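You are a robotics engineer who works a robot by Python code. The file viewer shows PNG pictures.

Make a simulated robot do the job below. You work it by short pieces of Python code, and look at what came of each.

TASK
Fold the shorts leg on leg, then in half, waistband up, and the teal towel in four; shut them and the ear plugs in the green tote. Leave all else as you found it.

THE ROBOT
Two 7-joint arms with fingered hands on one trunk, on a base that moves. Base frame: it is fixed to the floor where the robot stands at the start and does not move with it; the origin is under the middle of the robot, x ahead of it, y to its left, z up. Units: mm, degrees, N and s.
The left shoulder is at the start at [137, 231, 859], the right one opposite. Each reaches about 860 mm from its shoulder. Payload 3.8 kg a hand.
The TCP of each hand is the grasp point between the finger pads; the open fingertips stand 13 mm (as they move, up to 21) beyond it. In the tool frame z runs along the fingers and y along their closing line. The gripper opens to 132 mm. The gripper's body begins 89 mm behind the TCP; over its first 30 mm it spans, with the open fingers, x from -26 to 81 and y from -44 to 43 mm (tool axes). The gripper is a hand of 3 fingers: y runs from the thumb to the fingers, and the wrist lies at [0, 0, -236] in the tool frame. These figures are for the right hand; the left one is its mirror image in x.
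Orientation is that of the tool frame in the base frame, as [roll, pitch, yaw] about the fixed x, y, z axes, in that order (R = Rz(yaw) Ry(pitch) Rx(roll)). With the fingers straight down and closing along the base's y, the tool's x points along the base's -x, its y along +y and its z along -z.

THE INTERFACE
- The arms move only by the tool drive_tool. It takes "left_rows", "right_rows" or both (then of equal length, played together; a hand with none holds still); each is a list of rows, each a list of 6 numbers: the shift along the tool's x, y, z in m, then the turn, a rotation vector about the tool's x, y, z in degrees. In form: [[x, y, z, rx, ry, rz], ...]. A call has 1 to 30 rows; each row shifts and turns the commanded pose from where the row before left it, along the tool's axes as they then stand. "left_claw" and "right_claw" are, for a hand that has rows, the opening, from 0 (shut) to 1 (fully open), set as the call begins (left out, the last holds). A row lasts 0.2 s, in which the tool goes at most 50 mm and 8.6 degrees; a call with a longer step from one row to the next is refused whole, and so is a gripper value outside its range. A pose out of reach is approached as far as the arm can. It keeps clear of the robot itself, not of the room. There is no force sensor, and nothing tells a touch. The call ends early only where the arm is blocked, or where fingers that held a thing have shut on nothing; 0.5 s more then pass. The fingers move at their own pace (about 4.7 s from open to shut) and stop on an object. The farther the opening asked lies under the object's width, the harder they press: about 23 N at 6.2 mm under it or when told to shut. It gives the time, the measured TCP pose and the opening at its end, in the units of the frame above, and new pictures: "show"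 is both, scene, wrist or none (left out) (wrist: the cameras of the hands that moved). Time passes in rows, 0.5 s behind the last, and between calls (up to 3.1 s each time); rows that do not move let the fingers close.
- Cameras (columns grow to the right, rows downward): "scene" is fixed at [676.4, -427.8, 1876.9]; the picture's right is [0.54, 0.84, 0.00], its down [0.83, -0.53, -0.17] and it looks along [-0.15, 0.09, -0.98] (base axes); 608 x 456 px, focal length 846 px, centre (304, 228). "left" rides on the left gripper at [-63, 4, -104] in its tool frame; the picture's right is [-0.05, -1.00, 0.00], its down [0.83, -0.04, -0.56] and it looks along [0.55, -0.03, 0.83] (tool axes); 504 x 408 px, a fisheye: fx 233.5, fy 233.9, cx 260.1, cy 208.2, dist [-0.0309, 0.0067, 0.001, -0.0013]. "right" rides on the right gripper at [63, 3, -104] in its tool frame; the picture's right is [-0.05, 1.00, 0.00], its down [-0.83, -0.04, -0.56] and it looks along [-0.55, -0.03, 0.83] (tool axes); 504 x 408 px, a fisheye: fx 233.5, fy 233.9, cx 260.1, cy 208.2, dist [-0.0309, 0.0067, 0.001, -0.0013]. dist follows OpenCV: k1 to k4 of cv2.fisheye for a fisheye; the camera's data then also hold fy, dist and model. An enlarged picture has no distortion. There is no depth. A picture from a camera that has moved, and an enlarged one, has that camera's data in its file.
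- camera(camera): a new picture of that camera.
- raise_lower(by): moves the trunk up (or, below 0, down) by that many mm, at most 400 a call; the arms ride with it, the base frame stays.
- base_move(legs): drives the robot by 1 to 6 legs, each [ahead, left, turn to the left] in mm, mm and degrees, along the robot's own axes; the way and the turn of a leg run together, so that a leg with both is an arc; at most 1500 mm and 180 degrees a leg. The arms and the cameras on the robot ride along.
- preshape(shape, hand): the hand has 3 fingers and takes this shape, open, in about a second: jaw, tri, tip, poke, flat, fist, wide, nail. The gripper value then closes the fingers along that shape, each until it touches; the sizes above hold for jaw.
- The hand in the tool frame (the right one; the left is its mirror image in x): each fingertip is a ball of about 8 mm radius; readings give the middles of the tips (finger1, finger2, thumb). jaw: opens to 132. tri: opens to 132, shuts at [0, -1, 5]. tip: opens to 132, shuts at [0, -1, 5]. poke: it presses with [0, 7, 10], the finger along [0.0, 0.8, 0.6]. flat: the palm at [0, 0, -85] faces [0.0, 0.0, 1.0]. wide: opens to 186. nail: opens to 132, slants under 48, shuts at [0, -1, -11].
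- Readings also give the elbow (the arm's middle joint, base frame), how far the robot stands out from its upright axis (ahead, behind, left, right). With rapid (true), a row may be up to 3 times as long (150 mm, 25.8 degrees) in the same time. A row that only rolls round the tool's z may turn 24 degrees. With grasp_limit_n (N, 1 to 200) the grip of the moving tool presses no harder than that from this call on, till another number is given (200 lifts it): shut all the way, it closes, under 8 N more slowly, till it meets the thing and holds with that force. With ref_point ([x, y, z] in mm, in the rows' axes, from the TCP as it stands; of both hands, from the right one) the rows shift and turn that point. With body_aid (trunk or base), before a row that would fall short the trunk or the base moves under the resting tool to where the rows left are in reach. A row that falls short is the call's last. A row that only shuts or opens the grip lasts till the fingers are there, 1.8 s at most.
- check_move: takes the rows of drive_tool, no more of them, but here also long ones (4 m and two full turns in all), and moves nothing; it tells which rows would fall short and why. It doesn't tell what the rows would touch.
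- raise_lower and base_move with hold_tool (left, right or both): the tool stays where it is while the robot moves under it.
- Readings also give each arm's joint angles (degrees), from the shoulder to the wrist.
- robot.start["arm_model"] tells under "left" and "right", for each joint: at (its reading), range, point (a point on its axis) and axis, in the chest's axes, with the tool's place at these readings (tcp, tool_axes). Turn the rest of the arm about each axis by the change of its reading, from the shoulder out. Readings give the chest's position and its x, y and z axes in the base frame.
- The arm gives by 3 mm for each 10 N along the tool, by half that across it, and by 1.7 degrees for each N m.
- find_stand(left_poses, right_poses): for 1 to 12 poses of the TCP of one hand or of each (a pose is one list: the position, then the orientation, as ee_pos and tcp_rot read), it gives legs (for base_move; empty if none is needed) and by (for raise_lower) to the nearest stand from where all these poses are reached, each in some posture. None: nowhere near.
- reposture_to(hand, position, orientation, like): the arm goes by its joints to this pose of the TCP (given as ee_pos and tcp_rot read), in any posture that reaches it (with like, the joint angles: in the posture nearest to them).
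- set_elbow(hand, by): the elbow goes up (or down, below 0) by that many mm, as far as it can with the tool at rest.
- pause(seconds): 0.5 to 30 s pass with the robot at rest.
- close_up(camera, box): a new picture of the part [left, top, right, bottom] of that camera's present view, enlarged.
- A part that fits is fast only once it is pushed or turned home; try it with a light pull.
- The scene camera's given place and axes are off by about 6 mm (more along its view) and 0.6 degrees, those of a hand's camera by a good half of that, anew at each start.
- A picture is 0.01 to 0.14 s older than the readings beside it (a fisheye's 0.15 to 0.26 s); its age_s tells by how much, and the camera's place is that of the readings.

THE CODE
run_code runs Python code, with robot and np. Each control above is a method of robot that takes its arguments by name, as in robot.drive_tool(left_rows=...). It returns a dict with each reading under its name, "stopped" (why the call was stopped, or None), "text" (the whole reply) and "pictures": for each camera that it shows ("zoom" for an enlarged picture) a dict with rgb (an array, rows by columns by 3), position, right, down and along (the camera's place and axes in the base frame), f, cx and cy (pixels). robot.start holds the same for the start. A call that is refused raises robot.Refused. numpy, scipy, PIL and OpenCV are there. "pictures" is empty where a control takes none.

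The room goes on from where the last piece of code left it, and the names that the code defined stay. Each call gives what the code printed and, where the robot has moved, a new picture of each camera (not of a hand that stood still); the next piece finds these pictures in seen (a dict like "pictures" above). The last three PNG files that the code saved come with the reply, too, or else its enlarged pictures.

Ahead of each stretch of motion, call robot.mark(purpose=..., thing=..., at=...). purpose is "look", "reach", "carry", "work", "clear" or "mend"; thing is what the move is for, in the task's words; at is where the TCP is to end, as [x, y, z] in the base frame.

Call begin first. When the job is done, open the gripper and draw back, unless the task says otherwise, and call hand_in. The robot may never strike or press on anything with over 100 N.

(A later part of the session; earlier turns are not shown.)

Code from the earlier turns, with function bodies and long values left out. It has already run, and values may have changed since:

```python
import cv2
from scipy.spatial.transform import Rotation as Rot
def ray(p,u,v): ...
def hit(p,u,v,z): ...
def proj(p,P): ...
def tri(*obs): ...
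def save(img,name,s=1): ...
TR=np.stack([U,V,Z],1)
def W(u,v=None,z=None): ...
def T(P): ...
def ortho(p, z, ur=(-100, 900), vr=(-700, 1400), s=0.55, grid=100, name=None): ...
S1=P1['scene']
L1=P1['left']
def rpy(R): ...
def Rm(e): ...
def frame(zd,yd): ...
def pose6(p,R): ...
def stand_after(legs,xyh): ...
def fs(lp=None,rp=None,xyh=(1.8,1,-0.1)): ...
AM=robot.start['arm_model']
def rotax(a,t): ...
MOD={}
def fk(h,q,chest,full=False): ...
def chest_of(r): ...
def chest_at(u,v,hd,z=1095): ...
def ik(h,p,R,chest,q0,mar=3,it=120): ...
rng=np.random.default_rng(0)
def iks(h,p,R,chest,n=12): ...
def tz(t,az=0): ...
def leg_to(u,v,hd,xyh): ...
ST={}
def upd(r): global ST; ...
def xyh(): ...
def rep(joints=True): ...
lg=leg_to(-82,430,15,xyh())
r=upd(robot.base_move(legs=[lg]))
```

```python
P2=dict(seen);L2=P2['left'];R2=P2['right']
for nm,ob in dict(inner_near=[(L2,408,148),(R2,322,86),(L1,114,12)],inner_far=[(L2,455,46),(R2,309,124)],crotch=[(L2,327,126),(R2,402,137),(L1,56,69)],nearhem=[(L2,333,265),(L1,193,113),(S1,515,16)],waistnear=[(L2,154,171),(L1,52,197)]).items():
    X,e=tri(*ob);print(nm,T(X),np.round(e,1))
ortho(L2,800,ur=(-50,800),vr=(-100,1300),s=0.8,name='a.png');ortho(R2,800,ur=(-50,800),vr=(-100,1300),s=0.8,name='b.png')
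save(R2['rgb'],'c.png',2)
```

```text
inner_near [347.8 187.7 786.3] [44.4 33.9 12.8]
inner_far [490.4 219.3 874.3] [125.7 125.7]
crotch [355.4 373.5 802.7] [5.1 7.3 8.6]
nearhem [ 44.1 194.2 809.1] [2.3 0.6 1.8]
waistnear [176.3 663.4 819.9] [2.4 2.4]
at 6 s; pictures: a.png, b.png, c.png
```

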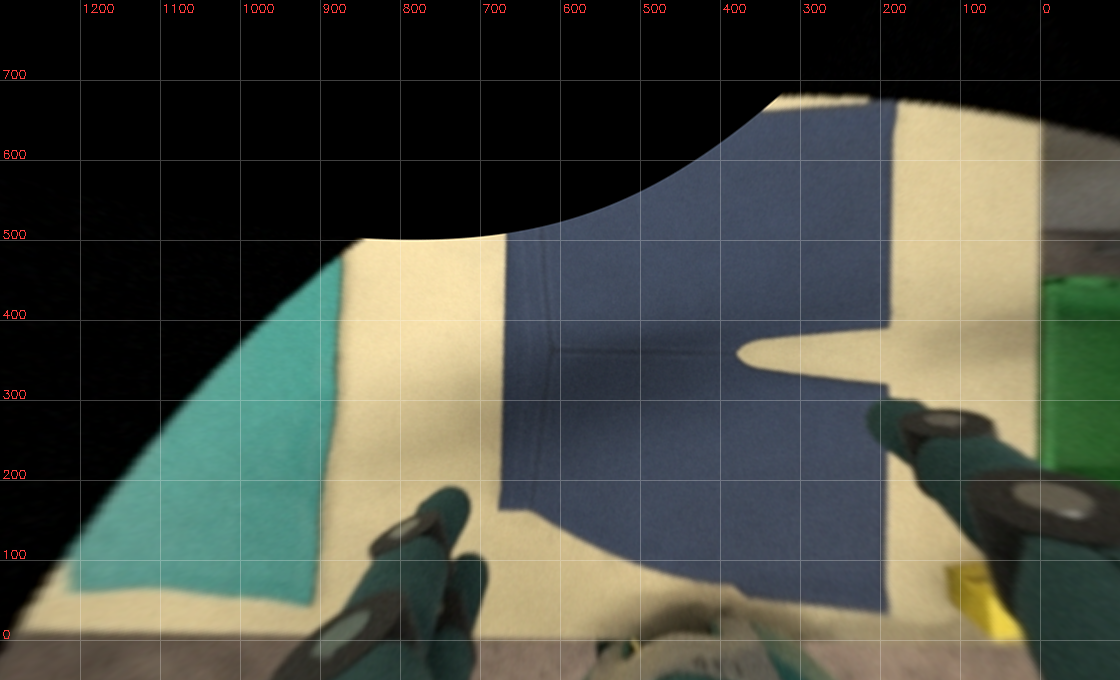

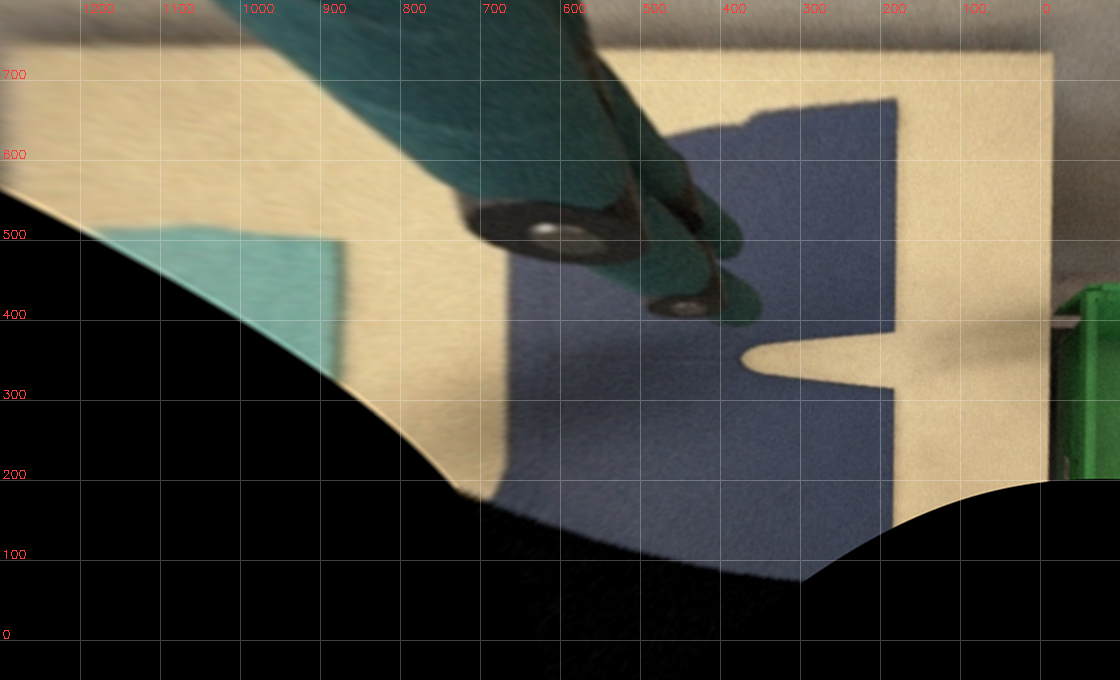

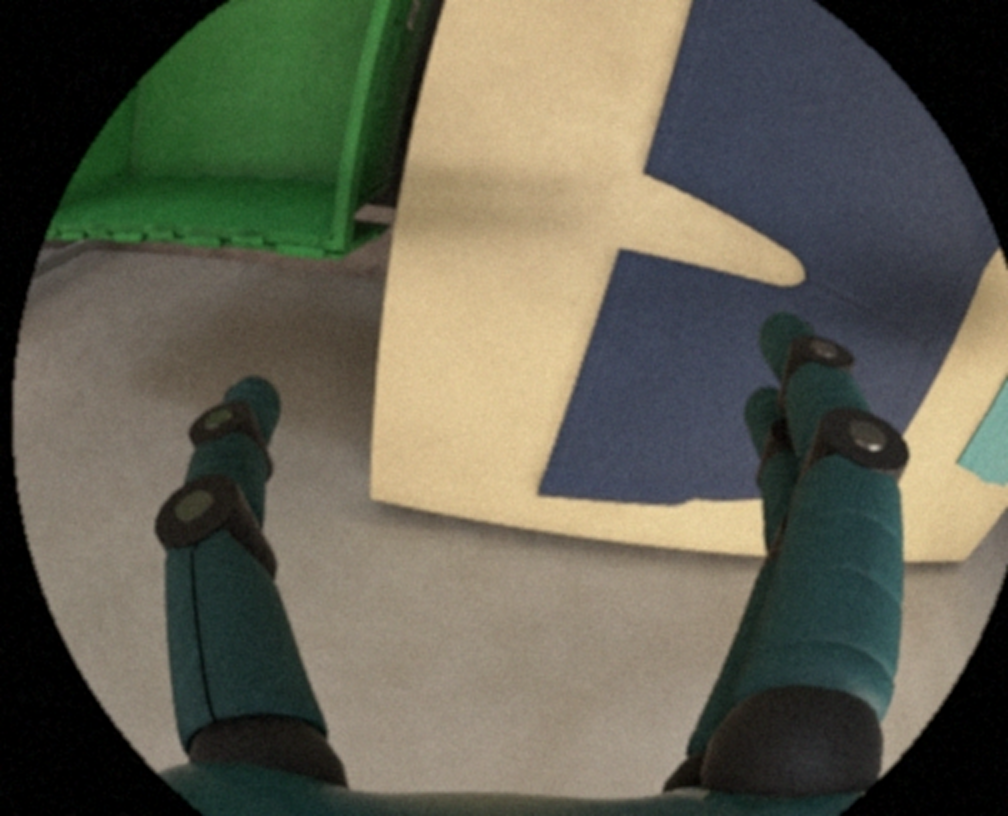

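```python
for nm,ob in dict(inner_near=[(L2,391,177),(R2,322,86.5),(L1,114,12)],inner_far=[(L2,408,148),(R2,309,124)],outer_far=[(L2,455,46),(R2,269,247)]).items():
    X,e=tri(*ob);print(nm,T(X),np.round(e,1))
from scipy.spatial.transform import Slerp
CMD={}
def meas(h): return np.array(ST[h+'_ee_pos'],float),Rm(ST[h+'_tcp_rot'])
def sync(*hs):
    for h in hs or ('left','right'): CMD[h]=meas(h)
def ang(R1,R2): return np.degrees(np.linalg.norm(Rot.from_matrix(R1.T@R2).as_rotvec()))
def lerp(a,b,s):
    return a[0]+(b[0]-a[0])*s, a[1]@Rot.from_rotvec(Rot.from_matrix(a[1].T@b[1]).as_rotvec()*s).as_matrix()
def path(ways,step=40,rstep=7.5,start=None):
    """ways: list of dicts {'left':(p,R),'right':(p,R),'n':rows or 'step':mm}; gives dense poses per hand"""
    hs=[h for h in ('left','right') if any(h in w for w in ways)]
    cur={h:(start or CMD)[h] for h in hs};out={h:[] for h in hs}
    for w in ways:
        tg={h:w.get(h,cur[h]) for h in hs}
        n=max([1,w.get('n',1)]+[int(np.ceil(max(np.linalg.norm(tg[h][0]-cur[h][0])/w.get('step',step),ang(cur[h][1],tg[h][1])/rstep)-1e-6)) for h in hs])
        for i in range(1,n+1):
            for h in hs: out[h].append(lerp(cur[h],tg[h],i/n))
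        cur=tg
    return out
def rows_of(h,ps,start=None):
    p,R=start or CMD[h];rows=[]
    for p2,R2 in ps:
        rows.append([float(x) for x in list(R.T@(p2-p)/1000)+list(np.degrees(Rot.from_matrix(R.T@R2).as_rotvec()))]);p,R=p2,R2
    return rows
def check(pp):
    q=robot.check_move(**{h+'_rows':rows_of(h,pp[h]) for h in pp});print(q['text'])
PICS=[]
def play(pp,show='none',quiet=False,**kw):
    n=len(next(iter(pp.values())))
    for i in range(0,n,30):
        a={h+'_rows':rows_of(h,pp[h][i:i+30]) for h in pp}
        if i+30>=n and show!='none': a['show']=show
        r=upd(robot.drive_tool(**a,**kw))
        for h in pp: CMD[h]=pp[h][i:i+30][-1]
        if r['stopped']:
            print('STOPPED',r['text']);sync(*pp);break
    if not quiet:
        for h in pp:
            m=meas(h);print(h,'err',T(m[0])-T(CMD[h][0]),round(ang(m[1],CMD[h][1]),1))
    return r
def PS(u,v,z,zd=(0,0,-1),yd=(1,0,0)): return (W(u,v,z),frame(zd,yd))
sync()
ch=chest_of(ST)
for u in (640,655,670):
  for t in (0,5,10):
    print(u,t,ik('right',*PS(u,208,815,tz(t)),ch,[80,40,0,50,30,-100,10]))
print(ik('left',*PS(545,648,815,tz(0),(-1,0,0)),ch,ST['left_joint angles']))
pp=path([dict(left=PS(500,648,960,tz(0),(-1,0,0)),right=PS(610,208,960,tz(0),(1,0,0))),dict(left=PS(545,648,815,tz(0),(-1,0,0)),right=PS(660,208,815,tz(0),(1,0,0)))])
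print(len(pp['left']));check(pp)
```

```text
inner_near [317.3 187.4 802.1] [4.3 3.8 5.2]
inner_far [389.4 183.2 793.1] [2.2 2.2]
outer_far [669.6 180.6 804.8] [1.8 1.8]
640 0 (array([  78.8,   42. ,    0. ,   48.8,   30.6, -108.1,   11. ]), 0.06261934672958917)
640 5 (array([  73.5,   42.1,    1.7,   58.7,   30.9, -107.4,   13.8]), 0.057065783322936436)
640 10 (array([  68.9,   42.1,    3. ,   66.8,   30.7, -105.8,   15.9]), 0.16333671560489293)
655 0 (array([  83.6,   41.7,   -1.5,   39.5,   29.4, -104. ,    8.3]), 0.02765995551448251)
655 5 (array([  77.2,   42. ,    0.5,   51.6,   30. , -104.4,   11.6]), 0.026499257183579542)
655 10 (array([  72. ,   42.1,    2. ,   60.9,   30.1, -103.2,   14.2]), 0.0853592294392313)
670 0 (array([ 90.7,  41.2,  -3.5,  25.6,  27.8, -97.6,   4.5]), 0.11700798514856013)
670 5 (array([  81.5,   41.8,   -0.8,   43.3,   29. , -100.6,    9.2]), 0.1315720496576687)
670 10 (array([  75.6,   41.9,    0.9,   54.2,   29.3, -100.3,   12.2]), 0.024768131391531955)
(array([111.9,  13.5, -77.3,  18.7, -88.8,  84.9,  12.7]), 0.1877429644415473)
19
right hand would fall short: row 15, 16, 17, 18, 19 (row 15: joint 2 at its end (1 is at the shoulder); short by 20.0 mm and 7.0 degrees; another posture of the arm reaches the last pose; with body_aid the robot looks for a place from which the rows are in reach)
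left fingertips at the last pose, as now bent (base frame): [[481.0, 697.0, 810.0], [495.0, 678.0, 810.0], [606.0, 778.0, 811.0]]
right fingertips at the last pose, as now bent (base frame): [[958.0, 508.0, 810.0], [972.0, 489.0, 810.0], [847.0, 407.0, 811.0]]
at 6 s; pictures: scene
```

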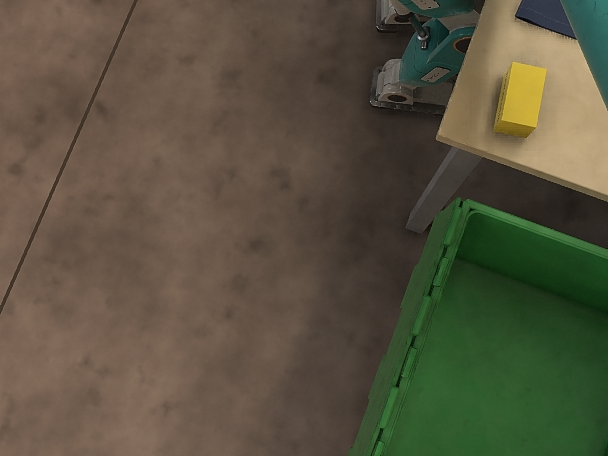

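```python
def sim(h,ps,chest,q0,pr=True):
    q=np.array(q0,float);worst=0
    for i,(p,R) in enumerate(ps):
        q,e=ik(h,p,R,chest,q);worst=max(worst,e)
        if pr and (i%3==0 or e>1 or i==len(ps)-1): print(h,i,T(p),q,round(e,1),'elb',T(fk(h,q,chest,True)[2][3]))
    return q,worst
for q0 in ([80,40,0,50,30,-100,10],[85,60,-45,50,70,-95,15],[95,60,-80,50,100,-85,15]):
    q,e=ik('right',*PS(635,208,900,tz(0)),ch,q0,mar=8);print(q,e,T(fk('right',q,ch,True)[2][3]))
qR=ik('right',*PS(635,208,900,tz(0)),ch,[85,60,-45,50,70,-95,15],mar=8)[0]
st={'right':PS(635,208,900),'left':PS(520,648,900,tz(0),(-1,0,0))}
pp=path([dict(right=PS(655,208,815),left=PS(540,648,815,tz(0),(-1,0,0))),dict(right=PS(600,208,920),left=PS(515,648,880,tz(0),(-1,0,0))),dict(right=PS(400,208,990,tz(15)),left=PS(440,648,930,tz(10),(-1,0,0)))],start=st)
q,_=sim('right',pp['right'],ch,qR);ql,_=sim('left',pp['left'],ch,[112,13,-77,18,-88,85,12])
```

```text
[  89.    57.9  -31.2   52.2   64.2 -107.    22.6] 0.012890446145131322 [ 358.6  121.9 1061.6]
[  92.    61.2  -41.8   52.4   72.9 -103.    24.2] 0.013339124148326817 [ 357.2  114.  1078. ]
[106.4  67.4 -78.3  53.   98.1 -89.7  25.3] 0.06996362945977547 [ 353.5  107.1 1133.8]
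right 0 [641.7 208.  871.7] [ 90.6  59.3 -42.5  49.4  72.  -99.7  22.6] 0.0 elb [ 358.7  120.6 1066.7]
right 3 [636.7 208.  850. ] [ 87.5  59.6 -42.1  52.   72.3 -97.9  24. ] 0.1 elb [ 354.6  113.5 1054.4]
right 6 [566.7 208.  931.7] [  82.    73.   -34.5   81.3   80.7 -106.3   40.1] 0.0 elb [ 321.9   45.3 1078.5]
right 9 [466.7 208.  966.7] [  68.5   89.8  -22.8  113.2   91.1 -100.6   58. ] 0.1 elb [ 258.1  -24.4 1113.9]
right 11 [400. 208. 990.] [ 56.9 107.6 -12.4 129.3 100.7 -87.8  65.7] 0.2 elb [ 193.5  -51.  1185.6]
left 0 [526.7 648.  871.7] [114.4  25.3 -76.4  41.3 -87.7  89.5  24.5] 0.0 elb [ 243.6  744.5 1109.4]
left 3 [531.7 648.  836.7] [111.9  22.4 -77.2  36.8 -88.7  86.5  22.2] 0.0 elb [ 245.5  732.9 1090.3]
left 6 [502.5 648.  888.3] [114.   33.5 -75.7  58.3 -87.8  89.2  33.5] 0.0 elb [ 231.2  787.8 1119.9]
left 9 [465.  648.  913.3] [113.9  43.8 -74.4  79.7 -89.4  87.1  45.2] 0.0 elb [ 207.   838.1 1135.7]
left 11 [440. 648. 930.] [114.3  49.1 -73.4  91.  -90.5  86.3  51.5] 0.0 elb [ 190.7  862.  1145.9]
at 6 s; pictures: none, as the robot has not moved
```

```python
pR=PS(615,208,950,tz(3))
qR,e=ik('right',*pR,ch,[92,62,-45,55,75,-103,25],mar=8);print(qR,e)
robot.mark(purpose='reach',thing='shorts',at=pR[0].tolist())
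r=upd(robot.reposture_to(hand='right',position=pR[0].tolist(),orientation=rpy(pR[1]).tolist(),like=qR.tolist()));rep();sync()
P3a={'right':robot.camera(camera='right')['pictures']['right']}
pp=path([dict(left=PS(500,640,950,tz(0),(-1,0.1,0)),right=PS(635,208,905)),dict(left=PS(525,645,890,tz(0),(-1,0,0)),right=PS(645,208,885))])
check(pp)
robot.mark(purpose='reach',thing='shorts',at=pp['left'][-1][0].tolist())
r=play(pp,left_claw=0.45,right_claw=0.45);rep()
```

```text
[  92.7   67.9  -41.5   64.6   77.4 -105.7   31.1] 0.13915648651109086
t 12.2 stopped None base [-86.8 435.3] 15.7 chest z 1094.8
left [ 346.6  505.4 1104.3] z [-0.01, -0.0, -1.0] y [-0.27, 0.96, 0.0] w 131.8 tips [[-12.1, 74.2, 4.6], [11.6, 74.0, 5.1], [-0.2, -74.8, 4.2]]
    q [132.9, 32.4, -60.9, 80.8, -71.2, 109.9, -6.0] elbow [ 217.7  752.  1231. ]
right [614.7 207.2 950.1] z [0.05, 0.0, -1.0] y [1.0, 0.0, 0.05] w 131.8 tips [[12.7, 74.3, 5.6], [-11.9, 73.4, 5.1], [-0.2, -75.7, 4.3]]
    q [94.1, 69.3, -45.1, 64.9, 80.2, -104.2, 31.3] elbow [ 344.4   81.1 1104.9]
every row is in reach
left fingertips at the last pose, as now bent (base frame): [[467.0, 681.0, 885.0], [482.0, 662.0, 885.0], [592.0, 762.0, 886.0]]
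right fingertips at the last pose, as now bent (base frame): [[945.0, 499.0, 880.0], [960.0, 480.0, 880.0], [834.0, 399.0, 881.0]]
left err [ 0.1 -0.5  0.2] 0.1
right err [0.2 0.9 0.3] 0.4
t 15.1 stopped None base [-86.8 435.3] 15.7 chest z 1095.4
left [525.1 644.5 890.2] z [-0.0, -0.0, -1.0] y [-1.0, -0.0, 0.0] w 59.4 tips [[-11.6, 38.0, 5.1], [11.4, 37.7, 4.5], [-0.2, -38.9, 3.3]]
    q [118.7, 26.3, -84.4, 42.2, -79.3, 87.9, 25.1] elbow [ 243.1  743.9 1132. ]
right [645.2 208.9 885.3] z [0.0, -0.0, -1.0] y [1.0, -0.01, 0.0] w 58.6 tips [[12.2, 36.4, 5.3], [-11.7, 37.0, 4.8], [0.1, -39.1, 3.8]]
    q [94.0, 60.4, -48.0, 48.2, 75.9, -98.9, 22.8] elbow [ 361.2  122.4 1082.1]
at 15 s; pictures: scene, right, left
```

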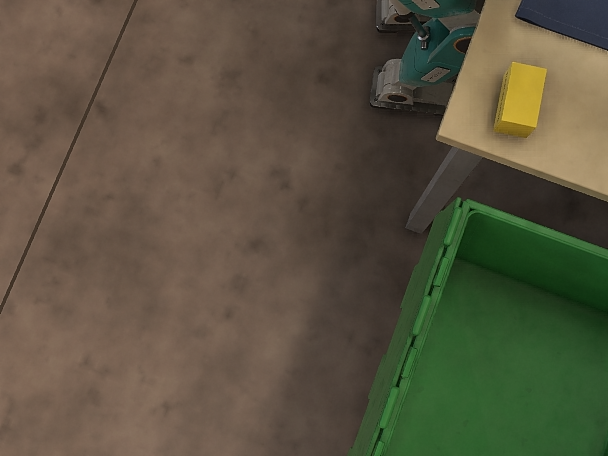

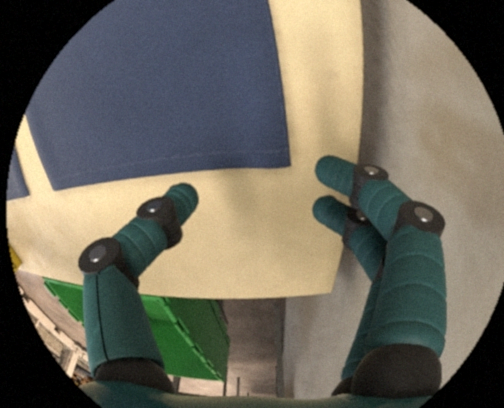

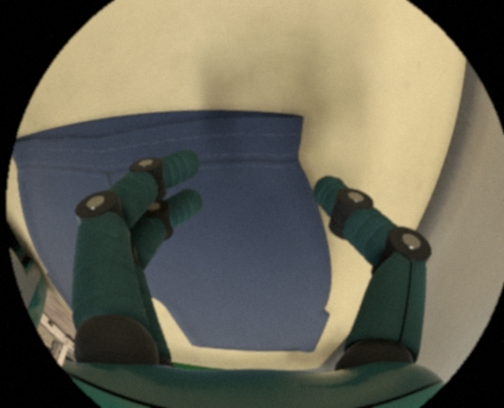

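```python
P3=dict(seen);L3=P3['left'];R3=P3['right'];R3a=P3a['right']
def corner(p,u,v,w=5):
    g=cv2.cvtColor(p['rgb'],cv2.COLOR_RGB2GRAY).astype(np.float32)
    c=cv2.cornerSubPix(g,np.array([[[u,v]]],np.float32),(w,w),(-1,-1),(3,50,0.001))[0,0]
    return p,float(c[0]),float(c[1])
def tric(nm,*ob):
    ob=[corner(*o) for o in ob];X,e=tri(*ob);print(nm,T(X),np.round(e,1),[(round(o[1],1),round(o[2],1)) for o in ob]);return X
def crop(p,u,v,w=40,s=5):
    im=cv2.getRectSubPix(p['rgb'],(2*w+1,2*w+1),(float(u),float(v)));return cv2.resize(im,None,fx=s,fy=s,interpolation=cv2.INTER_CUBIC)
print(proj(R3a,W(672,182,802)),proj(R3a,W(388,186,802)))
tric('hem outer',(R3,290,166),(R2,269,247),(R3a,*proj(R3a,W(672,182,802))),(L2,455,46))
tric('hem outer RR',(R3,290,166),(R2,269,247),(R3a,*proj(R3a,W(672,182,802))))
tric('hem inner',(R3,54,190),(R2,309,124),(L2,408,148),(L3,193,344))
tric('hem outer LR',(R3,290,166),(L3,314,351))
tric('table far corner',(R3,333,292),(R2,185,249))
tric('waist near',(L3,13,141),(L2,154,171))
for z in (795,800,805): print(z,T(hit(L3,303,116,z)),T(hit(L3,299,160,z)),T(hit(R3,290,166,z)))
a=ortho(L3,801,ur=(0,780),vr=(100,900),s=0.8);b=ortho(R3,801,ur=(0,780),vr=(-200,500),s=0.8)
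save(np.hstack([a,b]),'a.png');save(R3a['rgb'],'b.png',2)
z=robot.close_up(camera='left',box=[200,60,380,240]);save(z['pictures']['zoom']['rgb'],'c.png')
```

```text
[304.9 146.7] [ 90.9 168.6]
hem outer [672.1 182.6 803.1] [6.4 4.1 0.4 2.7] [(290.8, 165.4), (268.2, 247.5), (304.9, 146.7), (455.8, 45.0)]
hem outer RR [673.2 182.8 800.3] [5.4 4.7 1.6] [(290.8, 165.4), (268.2, 247.5), (304.9, 146.7)]
hem inner [387.3 187.4 798.9] [9.  4.8 2.9 6.2] [(53.3, 190.3), (309.4, 123.7), (407.3, 148.4), (191.4, 344.7)]
hem outer LR [673.1 188.4 799.1] [2.2 2.2] [(290.8, 165.4), (314.3, 350.4)]
table far corner [737.4 -14.3 795.7] [1.6 1.6] [(330.4, 291.9), (185.4, 249.3)]
waist near [158.9 677.2 788.1] [5. 5.] [(16.1, 137.5), (151.8, 170.1)]
795 [560.5 670.9 795. ] [561.8 629.2 795. ] [670.7 185.3 795. ]
800 [559.5 671.8 800. ] [560.8 631.1 800. ] [670.2 187.5 800. ]
805 [558.6 672.8 805. ] [559.8 633.1 805. ] [669.6 189.7 805. ]
at 15 s; pictures: a.png, b.png, c.png
```

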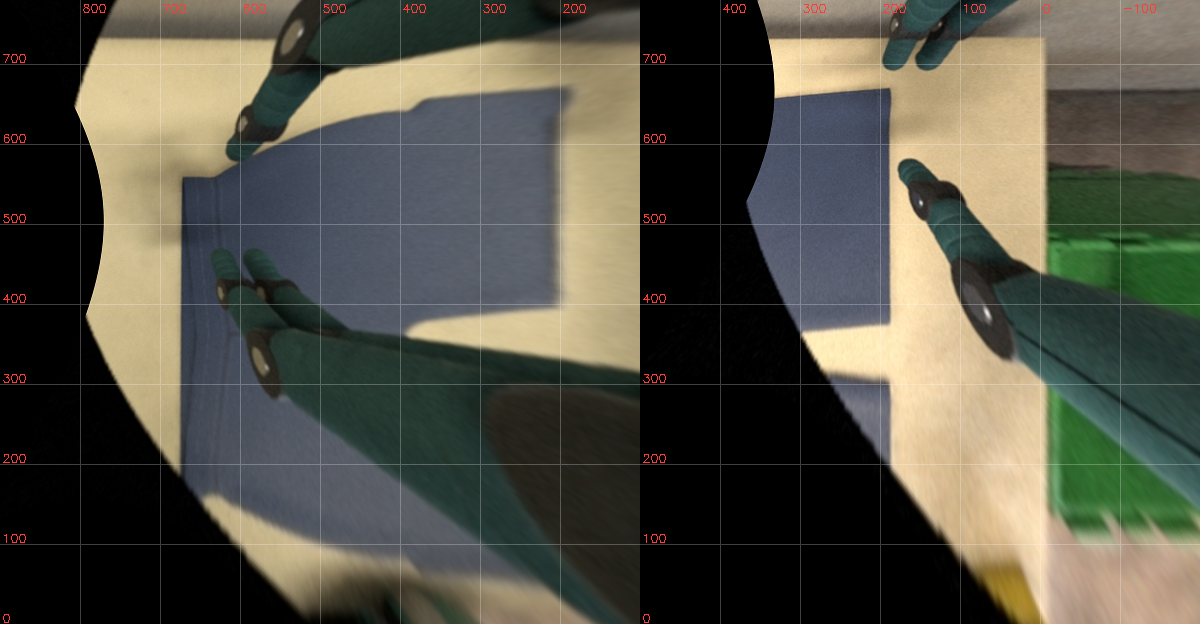

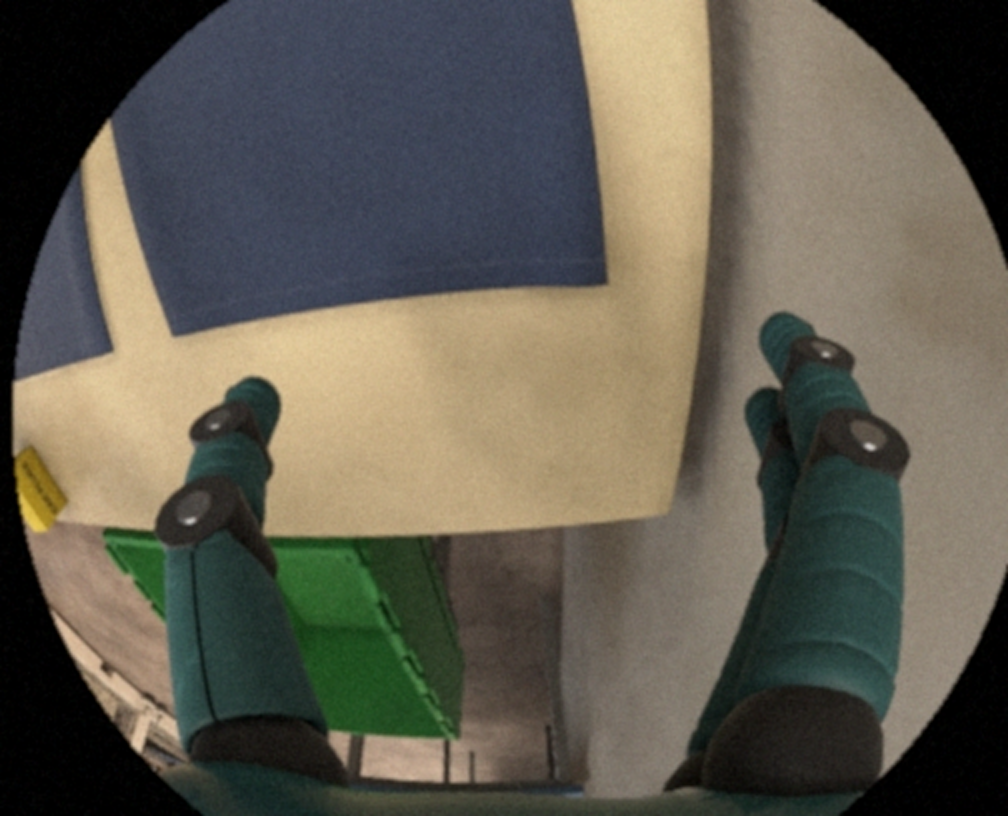

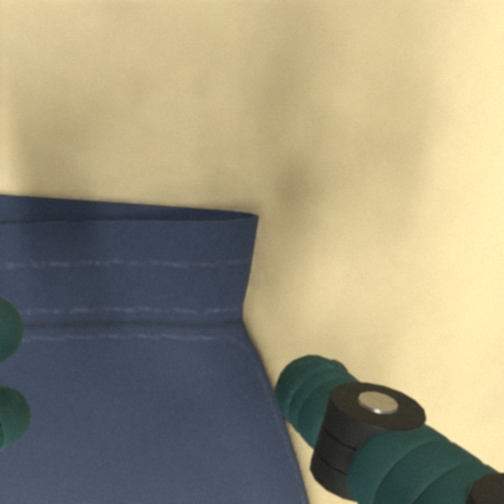

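```python
YL=(-1,0,0)
robot.mark(purpose='reach',thing='shorts',at=W(646,210,812).tolist())
pp=path([dict(left=PS(536,648,835,yd=YL),right=PS(646,210,835),step=25),dict(left=PS(536,648,816,yd=YL),right=PS(646,210,816),step=8)])
r=play(pp,show='wrist',left_claw=0.39,right_claw=0.39);rep()
P4=r['pictures']
```

```text
left err [-0.2 -0.2 -0.2] 0.1
right err [-0.1  0.5 -0.6] 0.3
t 16.7 stopped None base [-86.8 435.3] 15.7 chest z 1095.4
left [535.8 647.8 815.8] z [-0.0, -0.0, -1.0] y [-1.0, -0.0, 0.0] w 51.8 tips [[-11.9, 33.3, 5.0], [12.2, 33.1, 5.2], [-0.2, -34.2, 3.7]]
    q [112.8, 20.1, -85.8, 32.3, -81.2, 82.3, 19.8] elbow [ 247.5  720.  1088. ]
right [645.9 210.5 815.4] z [0.0, -0.0, -1.0] y [1.0, -0.01, 0.0] w 51.8 tips [[11.6, 33.4, 5.5], [-12.4, 33.2, 5.5], [-0.3, -34.7, 3.9]]
    q [87.9, 57.4, -47.7, 46.6, 74.4, -92.2, 22.1] elbow [ 359.4  126.4 1047.9]
at 17 s; pictures: scene, right, left
```

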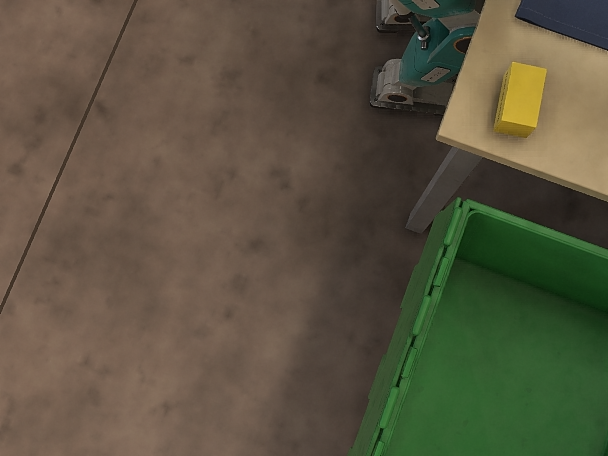

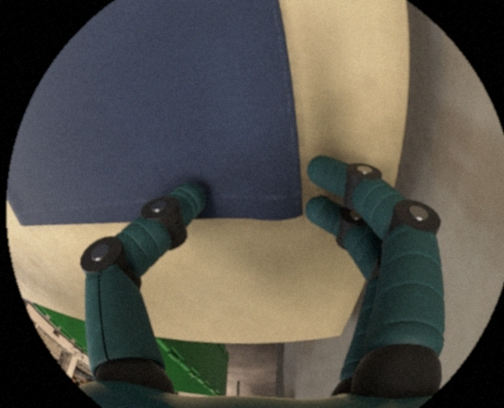

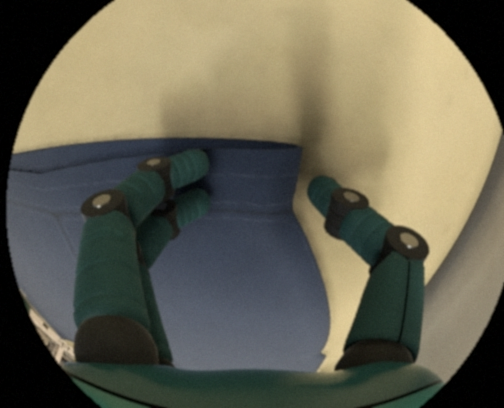

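```python
R4=P4['right'];L4=P4['left']
tric('table corner',(R3,331,292),(R4,341,335),(R3a,335,256))
tric('hem inner',(R3,54,190),(R4,22,224),(R3a,87,167))
tric('hem outer',(R3,290,166),(R4,302,216),(R3a,304,143))
tric('waist',(L3,303,116),(L4,301,145))
a=robot.close_up(camera='right',box=[170,120,370,260])['pictures']['zoom'];b=robot.close_up(camera='left',box=[160,110,360,250])['pictures']['zoom']
```

```text
table corner [732.3  -3.6 801. ] [1.  1.5 2.4] [(330.4, 291.9), (339.7, 335.1), (332.6, 256.3)]
hem inner [380.9 189.5 804.5] [0.5 0.5 0. ] [(53.3, 190.3), (20.9, 225.2), (85.7, 167.9)]
hem outer [671.  187.8 800.1] [0.3 0.4 0.3] [(290.8, 165.4), (303.1, 213.5), (303.6, 141.6)]
waist [558.7 671.5 798.3] [1.2 1.2] [(303.0, 116.0), (301.0, 145.0)]
at 17 s; pictures: 043_zoom.png, 044_zoom.png
```

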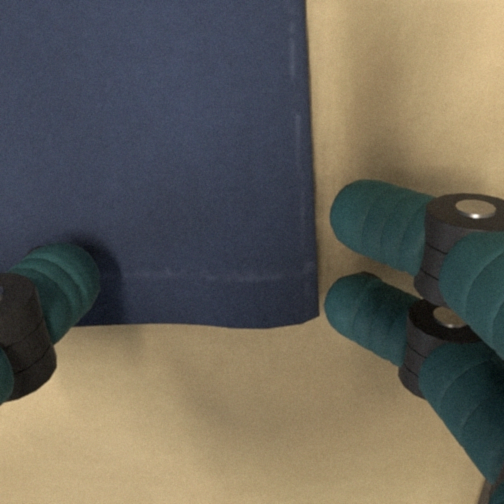

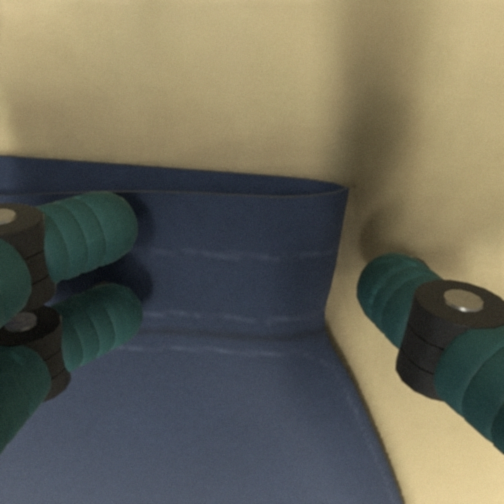

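```python
for zz in (811,807.5):
    pp=path([dict(left=PS(536,648,zz,yd=YL),right=PS(646,210,zz),step=3)])
    r=play(pp);rep(False)
    if all(meas(h)[0][2]-zz>1.0 for h in ('left','right')): break
```

```text
left err [-0.3 -0.4  1.8] 0.1
right err [-0.3  0.3  2.1] 0.3
t 17.7 stopped None base [-86.8 435.3] 15.7 chest z 1095.7
left [535.7 647.6 812.8] z [-0.0, -0.0, -1.0] y [-1.0, -0.0, 0.0] w 52.0 tips [[-11.9, 33.3, 5.0], [12.2, 33.1, 5.2], [-0.2, -34.2, 3.7]]
right [645.7 210.3 813.1] z [-0.0, -0.0, -1.0] y [1.0, -0.01, -0.0] w 50.9 tips [[11.6, 33.4, 5.5], [-12.2, 35.0, 5.4], [-0.2, -34.6, 4.4]]
at 18 s; pictures: scene, left
```

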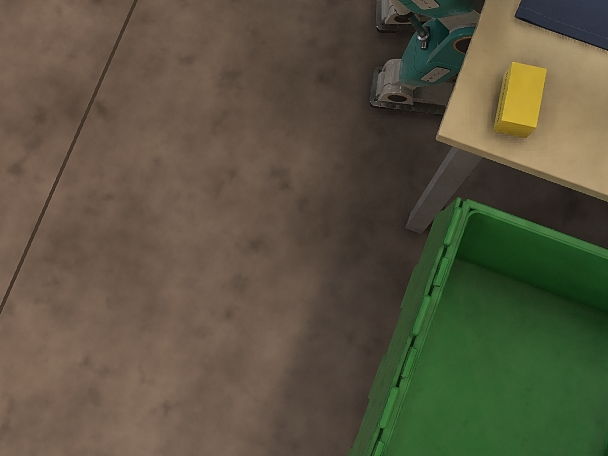

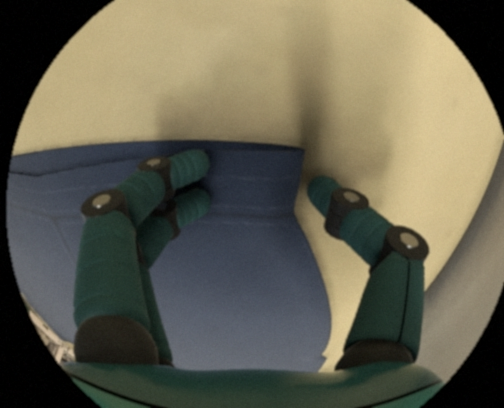

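```python
robot.mark(purpose='work',thing='shorts',at=W(623,210,811).tolist())
pp=path([dict(left=PS(531,648,810.5,tz(-2),YL),right=PS(641,210,811.3),n=2),dict(left=PS(513,648,811,tz(-1),YL),right=PS(623,210,811.3),n=7),dict(n=4)])
r=play(pp,show='wrist',left_claw=0,right_claw=0);rep(False)
```

```text
left err [-1.  -0.8  1.7] 0.3
right err [0.1 1.6 1.8] 0.3
t 20.8 stopped None base [-86.8 435.3] 15.7 chest z 1094.2
left [512.  647.2 812.7] z [-0.02, 0.0, -1.0] y [-1.0, -0.0, 0.02] w 2.9 tips [[-11.9, 6.8, 5.7], [11.6, 8.2, 4.9], [-0.3, -11.1, 3.8]]
right [623.1 211.6 813.1] z [0.0, -0.0, -1.0] y [1.0, -0.0, 0.0] w 0.0 tips [[12.1, 6.1, 5.3], [-12.2, 4.5, 5.5], [0.3, -9.5, 4.1]]
at 21 s; pictures: scene, right, left
```

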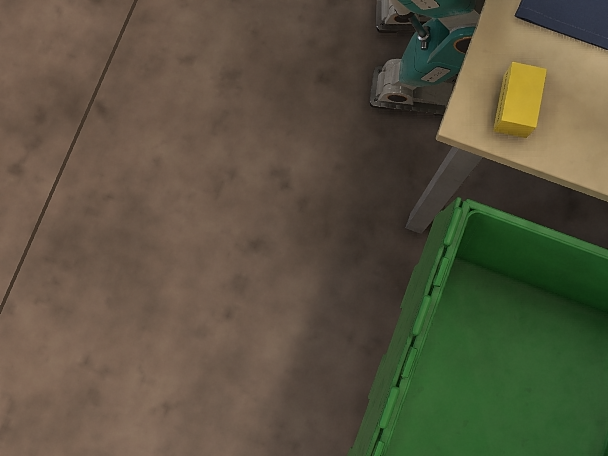

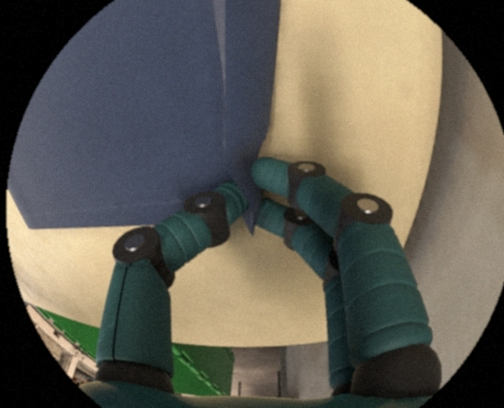

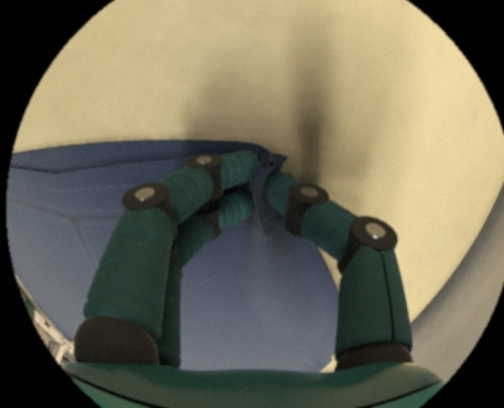

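```python
a=robot.close_up(camera='right',box=[180,110,330,260])['pictures']['zoom'];b=robot.close_up(camera='left',box=[180,110,330,260])['pictures']['zoom']
```

```text
at 21 s; pictures: 049_zoom.png, 050_zoom.png
```

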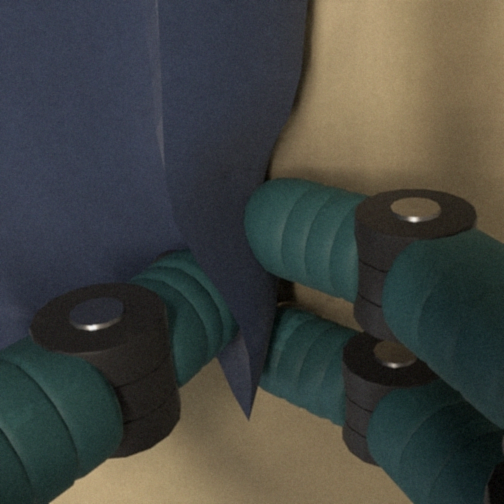

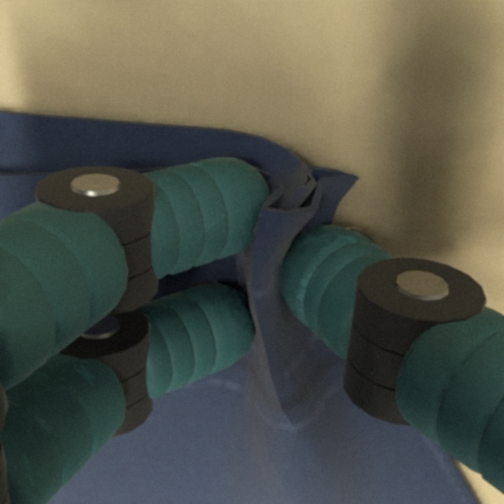

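```python
robot.mark(purpose='work',thing='shorts',at=W(545,210,955).tolist())
pp=path([dict(left=PS(510,647,826,yd=YL),right=PS(619,211,832),step=12),
         dict(left=PS(490,646,866,tz(4),YL),right=PS(592,212,895,tz(4)),step=24),
         dict(left=PS(458,646,898,tz(10),YL),right=PS(545,213,955,tz(10)),step=26)])
check(pp)
r=play(pp,show='wrist');rep()
```

```text
every row is in reach
left fingertips at the last pose, as now bent (base frame): [[467.0, 683.0, 892.0], [481.0, 663.0, 892.0], [488.0, 684.0, 896.0]]
right fingertips at the last pose, as now bent (base frame): [[809.0, 401.0, 950.0], [822.0, 381.0, 950.0], [804.0, 382.0, 949.0]]
left err [-0.4  0.1  0.7] 0.2
right err [-0.4  0.6 -1. ] 0.4
t 23.0 stopped None base [-86.8 435.3] 15.7 chest z 1095.7
left [457.6 646.1 898.7] z [0.17, 0.0, -0.99] y [-0.99, 0.0, -0.17] w 2.5 tips [[-11.9, 6.8, 5.7], [11.9, 6.8, 3.9], [-0.3, -10.7, 3.8]]
    q [119.3, 47.0, -86.2, 86.6, -86.3, 76.4, 49.7] elbow [ 198.8  847.1 1163. ]
right [544.6 213.6 954. ] z [0.18, -0.0, -0.98] y [0.98, -0.0, 0.18] w 0.0 tips [[12.0, 4.6, 4.9], [-12.2, 4.5, 5.5], [0.0, -9.1, 4.0]]
    q [81.9, 82.4, -38.3, 96.1, 84.8, -98.5, 48.9] elbow [ 297.1   12.8 1109. ]
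at 23 s; pictures: scene, right, left
```

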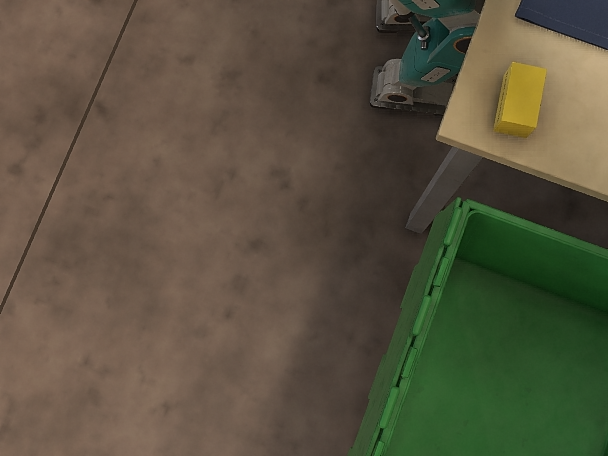

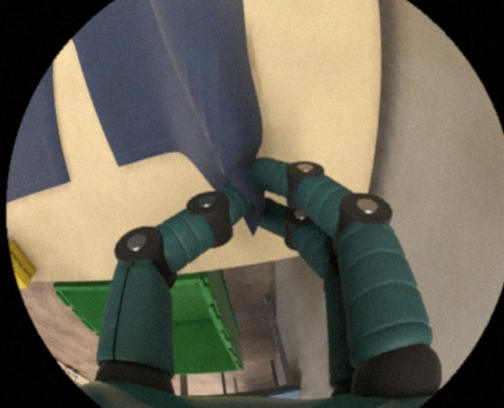

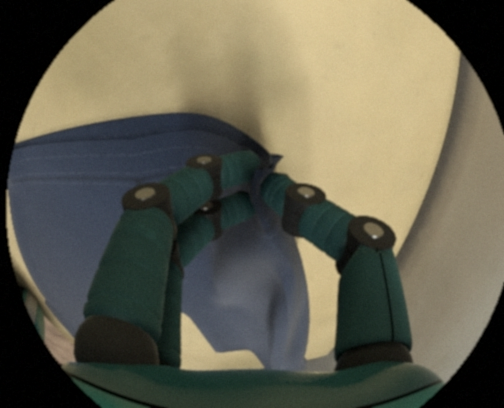

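```python
def base_for(tl,tr):
    "base pose that takes the present TCPs to the table points tl,tr"
    a=T(meas('left')[0])[:2];b=T(meas('right')[0])[:2];tl=np.array(tl,float);tr=np.array(tr,float)
    d0=a-b;d1=tl-tr;th=np.arctan2(d1[1],d1[0])-np.arctan2(d0[1],d0[0]);Rz=np.array([[np.cos(th),-np.sin(th)],[np.sin(th),np.cos(th)]])
    x,y,h=xyh();bp=T([x,y,0])[:2];nb=(tl+tr)/2+Rz@(bp-(a+b)/2)
    return nb[0],nb[1],h-37.5+np.degrees(th)
b=base_for((298,650),(212,214));print(b)
lg=leg_to(*b,xyh());print(lg)
robot.mark(purpose='work',thing='shorts',at=W(212,214,954).tolist())
r=upd(robot.base_move(legs=[lg]));rep();sync()
```

```text
(np.float64(-285.90938169247045), np.float64(662.390333558223), np.float64(-6.837058039183102))
[-182.1031163111631, 243.33748892287826, -22.53705803918311]
t 26.9 stopped None base [-281.6  666.6] -6.7 chest z 1095.6
left [301.1 650.3 898.3] z [0.16, -0.07, -0.99] y [-0.91, 0.38, -0.17] w 2.2 tips [[-11.9, 6.8, 5.7], [11.9, 6.8, 3.9], [0.4, -9.1, 2.9]]
    q [119.0, 47.2, -86.1, 86.7, -86.2, 76.1, 49.5] elbow [ 140.5  937.3 1162. ]
right [213.4 217.8 954.8] z [0.16, -0.07, -0.98] y [0.91, -0.39, 0.17] w 0.0 tips [[12.0, 4.6, 4.9], [-12.2, 4.5, 5.5], [-0.3, -9.0, 2.7]]
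    q [82.1, 82.3, -38.3, 95.8, 84.9, -98.7, 48.7] elbow [ -92.8  129.1 1108.8]
at 27 s; pictures: scene, right, left
```

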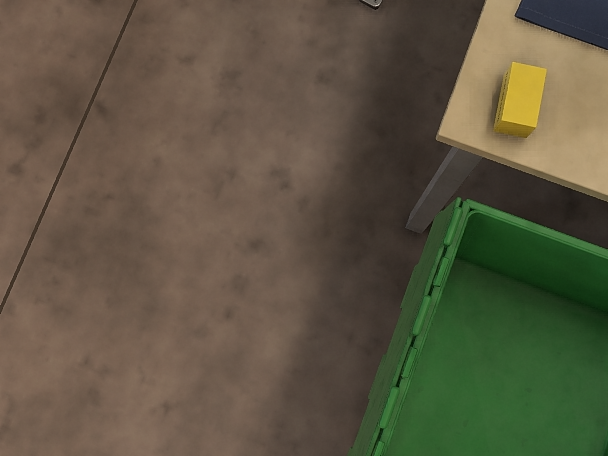

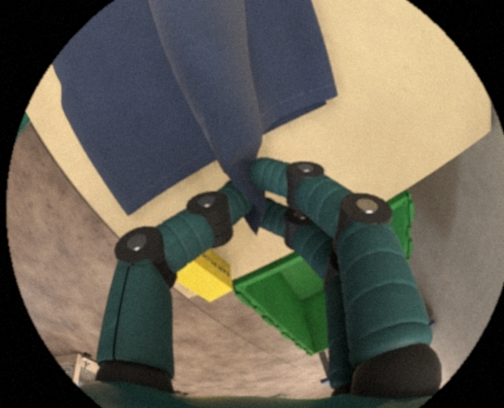

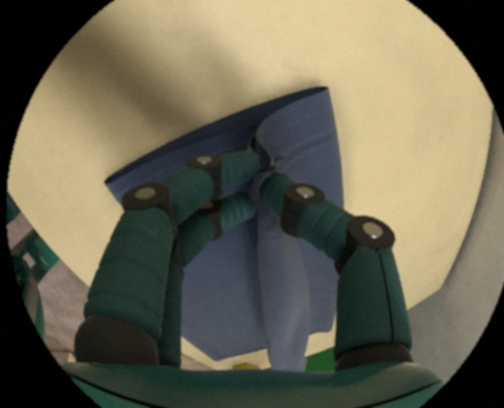

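```python
P5=dict(seen);L5=P5['left'];R5=P5['right']
def hc(p,u,v,z=802): return T(hit(*corner(p,u,v,3),z))
print('near hem',hc(R5,128,214),'inner',hc(R5,326,103),hc(R5,337,97),'near waist',hc(L5,105,181),'fold',hc(L5,327,87))
a=ortho(L5,802,ur=(0,500),vr=(100,800),s=0.85);b=ortho(R5,802,ur=(0,500),vr=(-100,600),s=0.85)
save(np.hstack([a,b]),'a.png')
pp=path([dict(left=PS(250,650,872,tz(22),YL),right=PS(140,212,900,tz(22)),step=22),
         dict(left=PS(218,650,836,tz(35),YL),right=PS(97,210,838,tz(35)),step=18)])
check(pp);print(len(pp['left']))
sim('right',pp['right'],chest_of(ST),ST['right_joint angles']);sim('left',pp['left'],chest_of(ST),ST['left_joint angles']);
```

```text
near hem [ 29.6 196.3 802. ] inner [320.1 196.4 802. ] [338.7 200.9 802. ] near waist [160.5 676.  802. ] fold [392.6 671.2 802. ]
every row is in reach
left fingertips at the last pose, as now bent (base frame): [[277.0, 542.0, 828.0], [291.0, 523.0, 829.0], [294.0, 540.0, 839.0]]
right fingertips at the last pose, as now bent (base frame): [[457.0, 126.0, 837.0], [471.0, 107.0, 836.0], [454.0, 109.0, 830.0]]
10
right 0 [198.7 216.6 943.8] [ 76.6  86.9 -36.4 101.8  86.1 -92.8  46. ] 0.0 elb [-119.2  118.3 1113.1]
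right 3 [154.7 213.2 911. ] [ 58.  104.1 -32.8 116.5  90.4 -67.1  35.3] 0.1 elb [-200.   105.5 1161. ]
right 6 [122.8 211.2 875.2] [ 47.2 118.3 -40.3 126.7  84.2 -38.5  37.6] 0.1 elb [-237.3  122.7 1219.7]
right 9 [ 97. 210. 838.] [ 46.  121.6 -54.5 133.9  46.8 -23.1  67.7] 0.1 elb [-246.7  127.4 1229.8]
left 0 [290.9 650.2 893. ] [119.4  48.2 -87.3  91.9 -89.6  74.6  59. ] 0.0 elb [ 138.5  942.5 1165. ]
left 3 [260.2 650.1 877.3] [ 120.5   48.5  -90.9  104.8 -101.1   74.3   87.9] 0.0 elb [ 137.7  942.7 1169.2]
left 6 [237.2 650.  857.6] [ 120.1   46.5  -94.5  113.9 -113.2   76.7  106.1] 0.0 elb [ 140.4  933.3 1163.1]
left 9 [218. 650. 836.] [ 118.4   43.1  -98.5  120.7 -126.    81.5  118.6] 0.0 elb [ 144.6  917.7 1147.6]
at 27 s; pictures: scene, a.png
```

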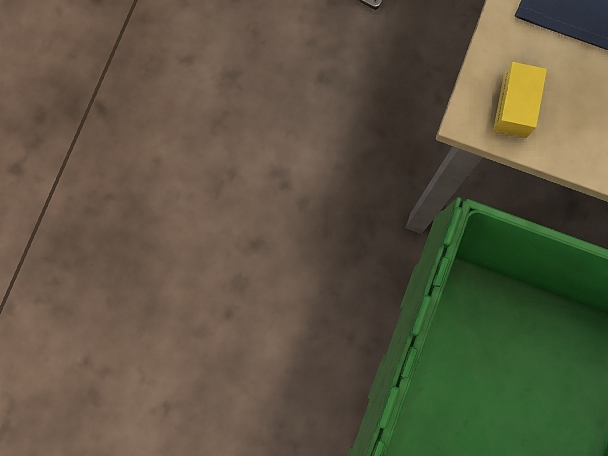

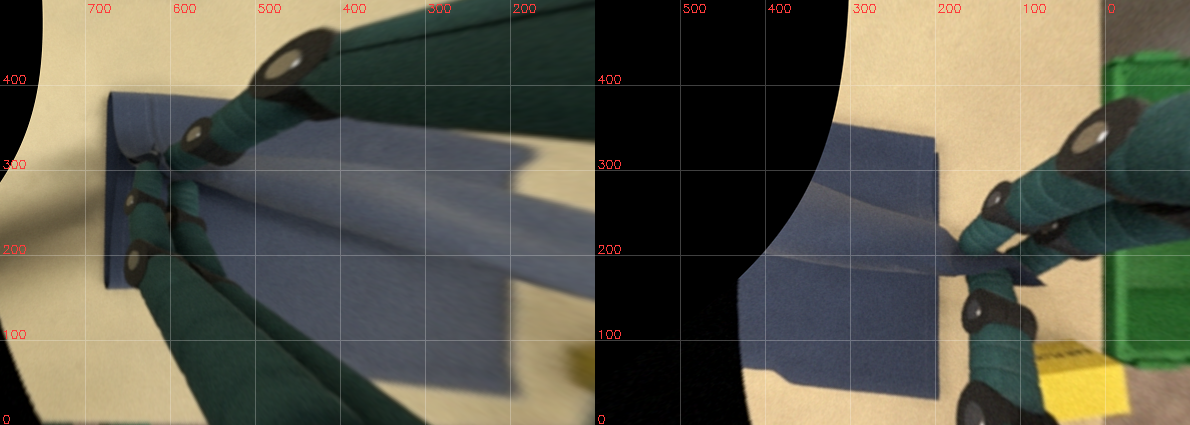

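```python
pp=path([dict(left=PS(250,651,872,tz(22),YL),right=PS(140,217,900,tz(22)),step=22),
         dict(left=PS(216,652,832,tz(35),YL),right=PS(92,217,834,tz(35)),step=18)])
robot.mark(purpose='work',thing='shorts',at=pp['right'][-1][0].tolist())
r=play(pp,show='wrist');rep()
P6=r['pictures']
a=ortho(P6['left'],802,ur=(0,500),vr=(100,800),s=0.85);b=ortho(P6['right'],802,ur=(0,500),vr=(-100,600),s=0.85)
save(np.hstack([a,b]),'a.png')
```

```text
left err [ 0.1 -0.6  0. ] 0.1
right err [ 0.5  0.1 -0.3] 0.2
t 29.5 stopped None base [-281.7  666.8] -6.7 chest z 1096.3
left [216.1 651.4 832. ] z [0.57, -0.0, -0.82] y [-0.82, -0.0, -0.57] w 2.2 tips [[-12.0, 5.5, 4.5], [12.5, 8.1, 5.0], [0.4, -9.1, 2.9]]
    q [117.0, 43.2, -98.0, 121.0, -126.9, 82.0, 118.6] elbow [ 144.9  920.  1141.9]
right [ 92.5 217.1 833.7] z [0.57, 0.0, -0.82] y [0.82, -0.0, 0.57] w 0.0 tips [[12.0, 4.6, 4.9], [-12.2, 4.5, 5.5], [-0.2, -7.8, 3.3]]
    q [46.6, 120.9, -55.8, 135.4, 43.1, -24.3, 71.0] elbow [-246.8  125.1 1227. ]
at 30 s; pictures: scene, right, left, a.png
```

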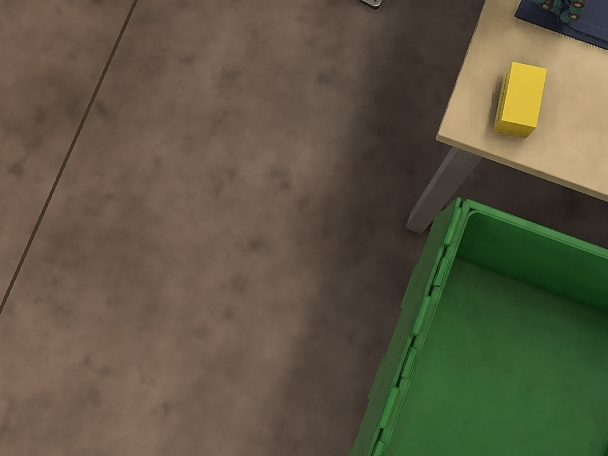

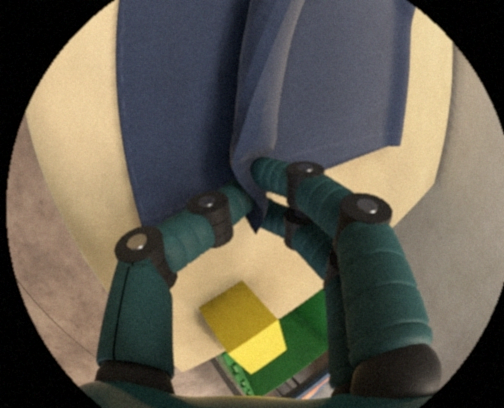

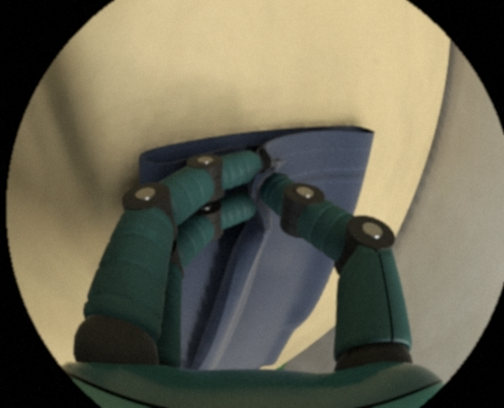

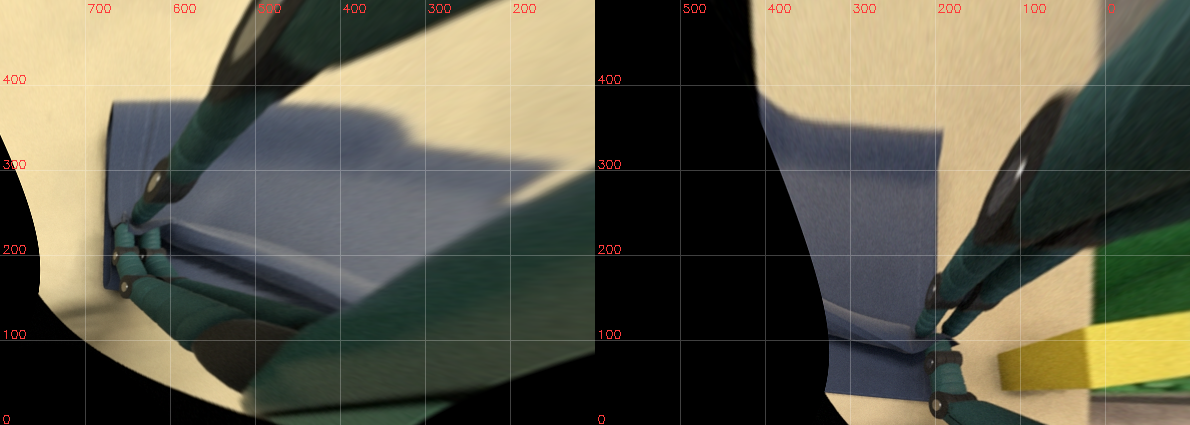

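```python
a=robot.close_up(camera='right',box=[170,0,430,260])['pictures']['zoom'];b=robot.close_up(camera='left',box=[130,110,390,370])['pictures']['zoom']
c=robot.close_up(camera='scene',box=[490,0,608,88])['pictures']['zoom']
print(T(hit(P6['right'],400,146,802)),T(hit(P6['right'],400,146,812)),T(hit(P6['left'],374,131,802)),T(hit(P6['left'],374,131,810)))
```

```text
[354.3 188.2 802. ] [327.4 195.8 812. ] [384.6 668.1 802. ] [368.4 671.3 810. ]
at 30 s; pictures: 060_zoom.png, 061_zoom.png, 062_zoom.png
```

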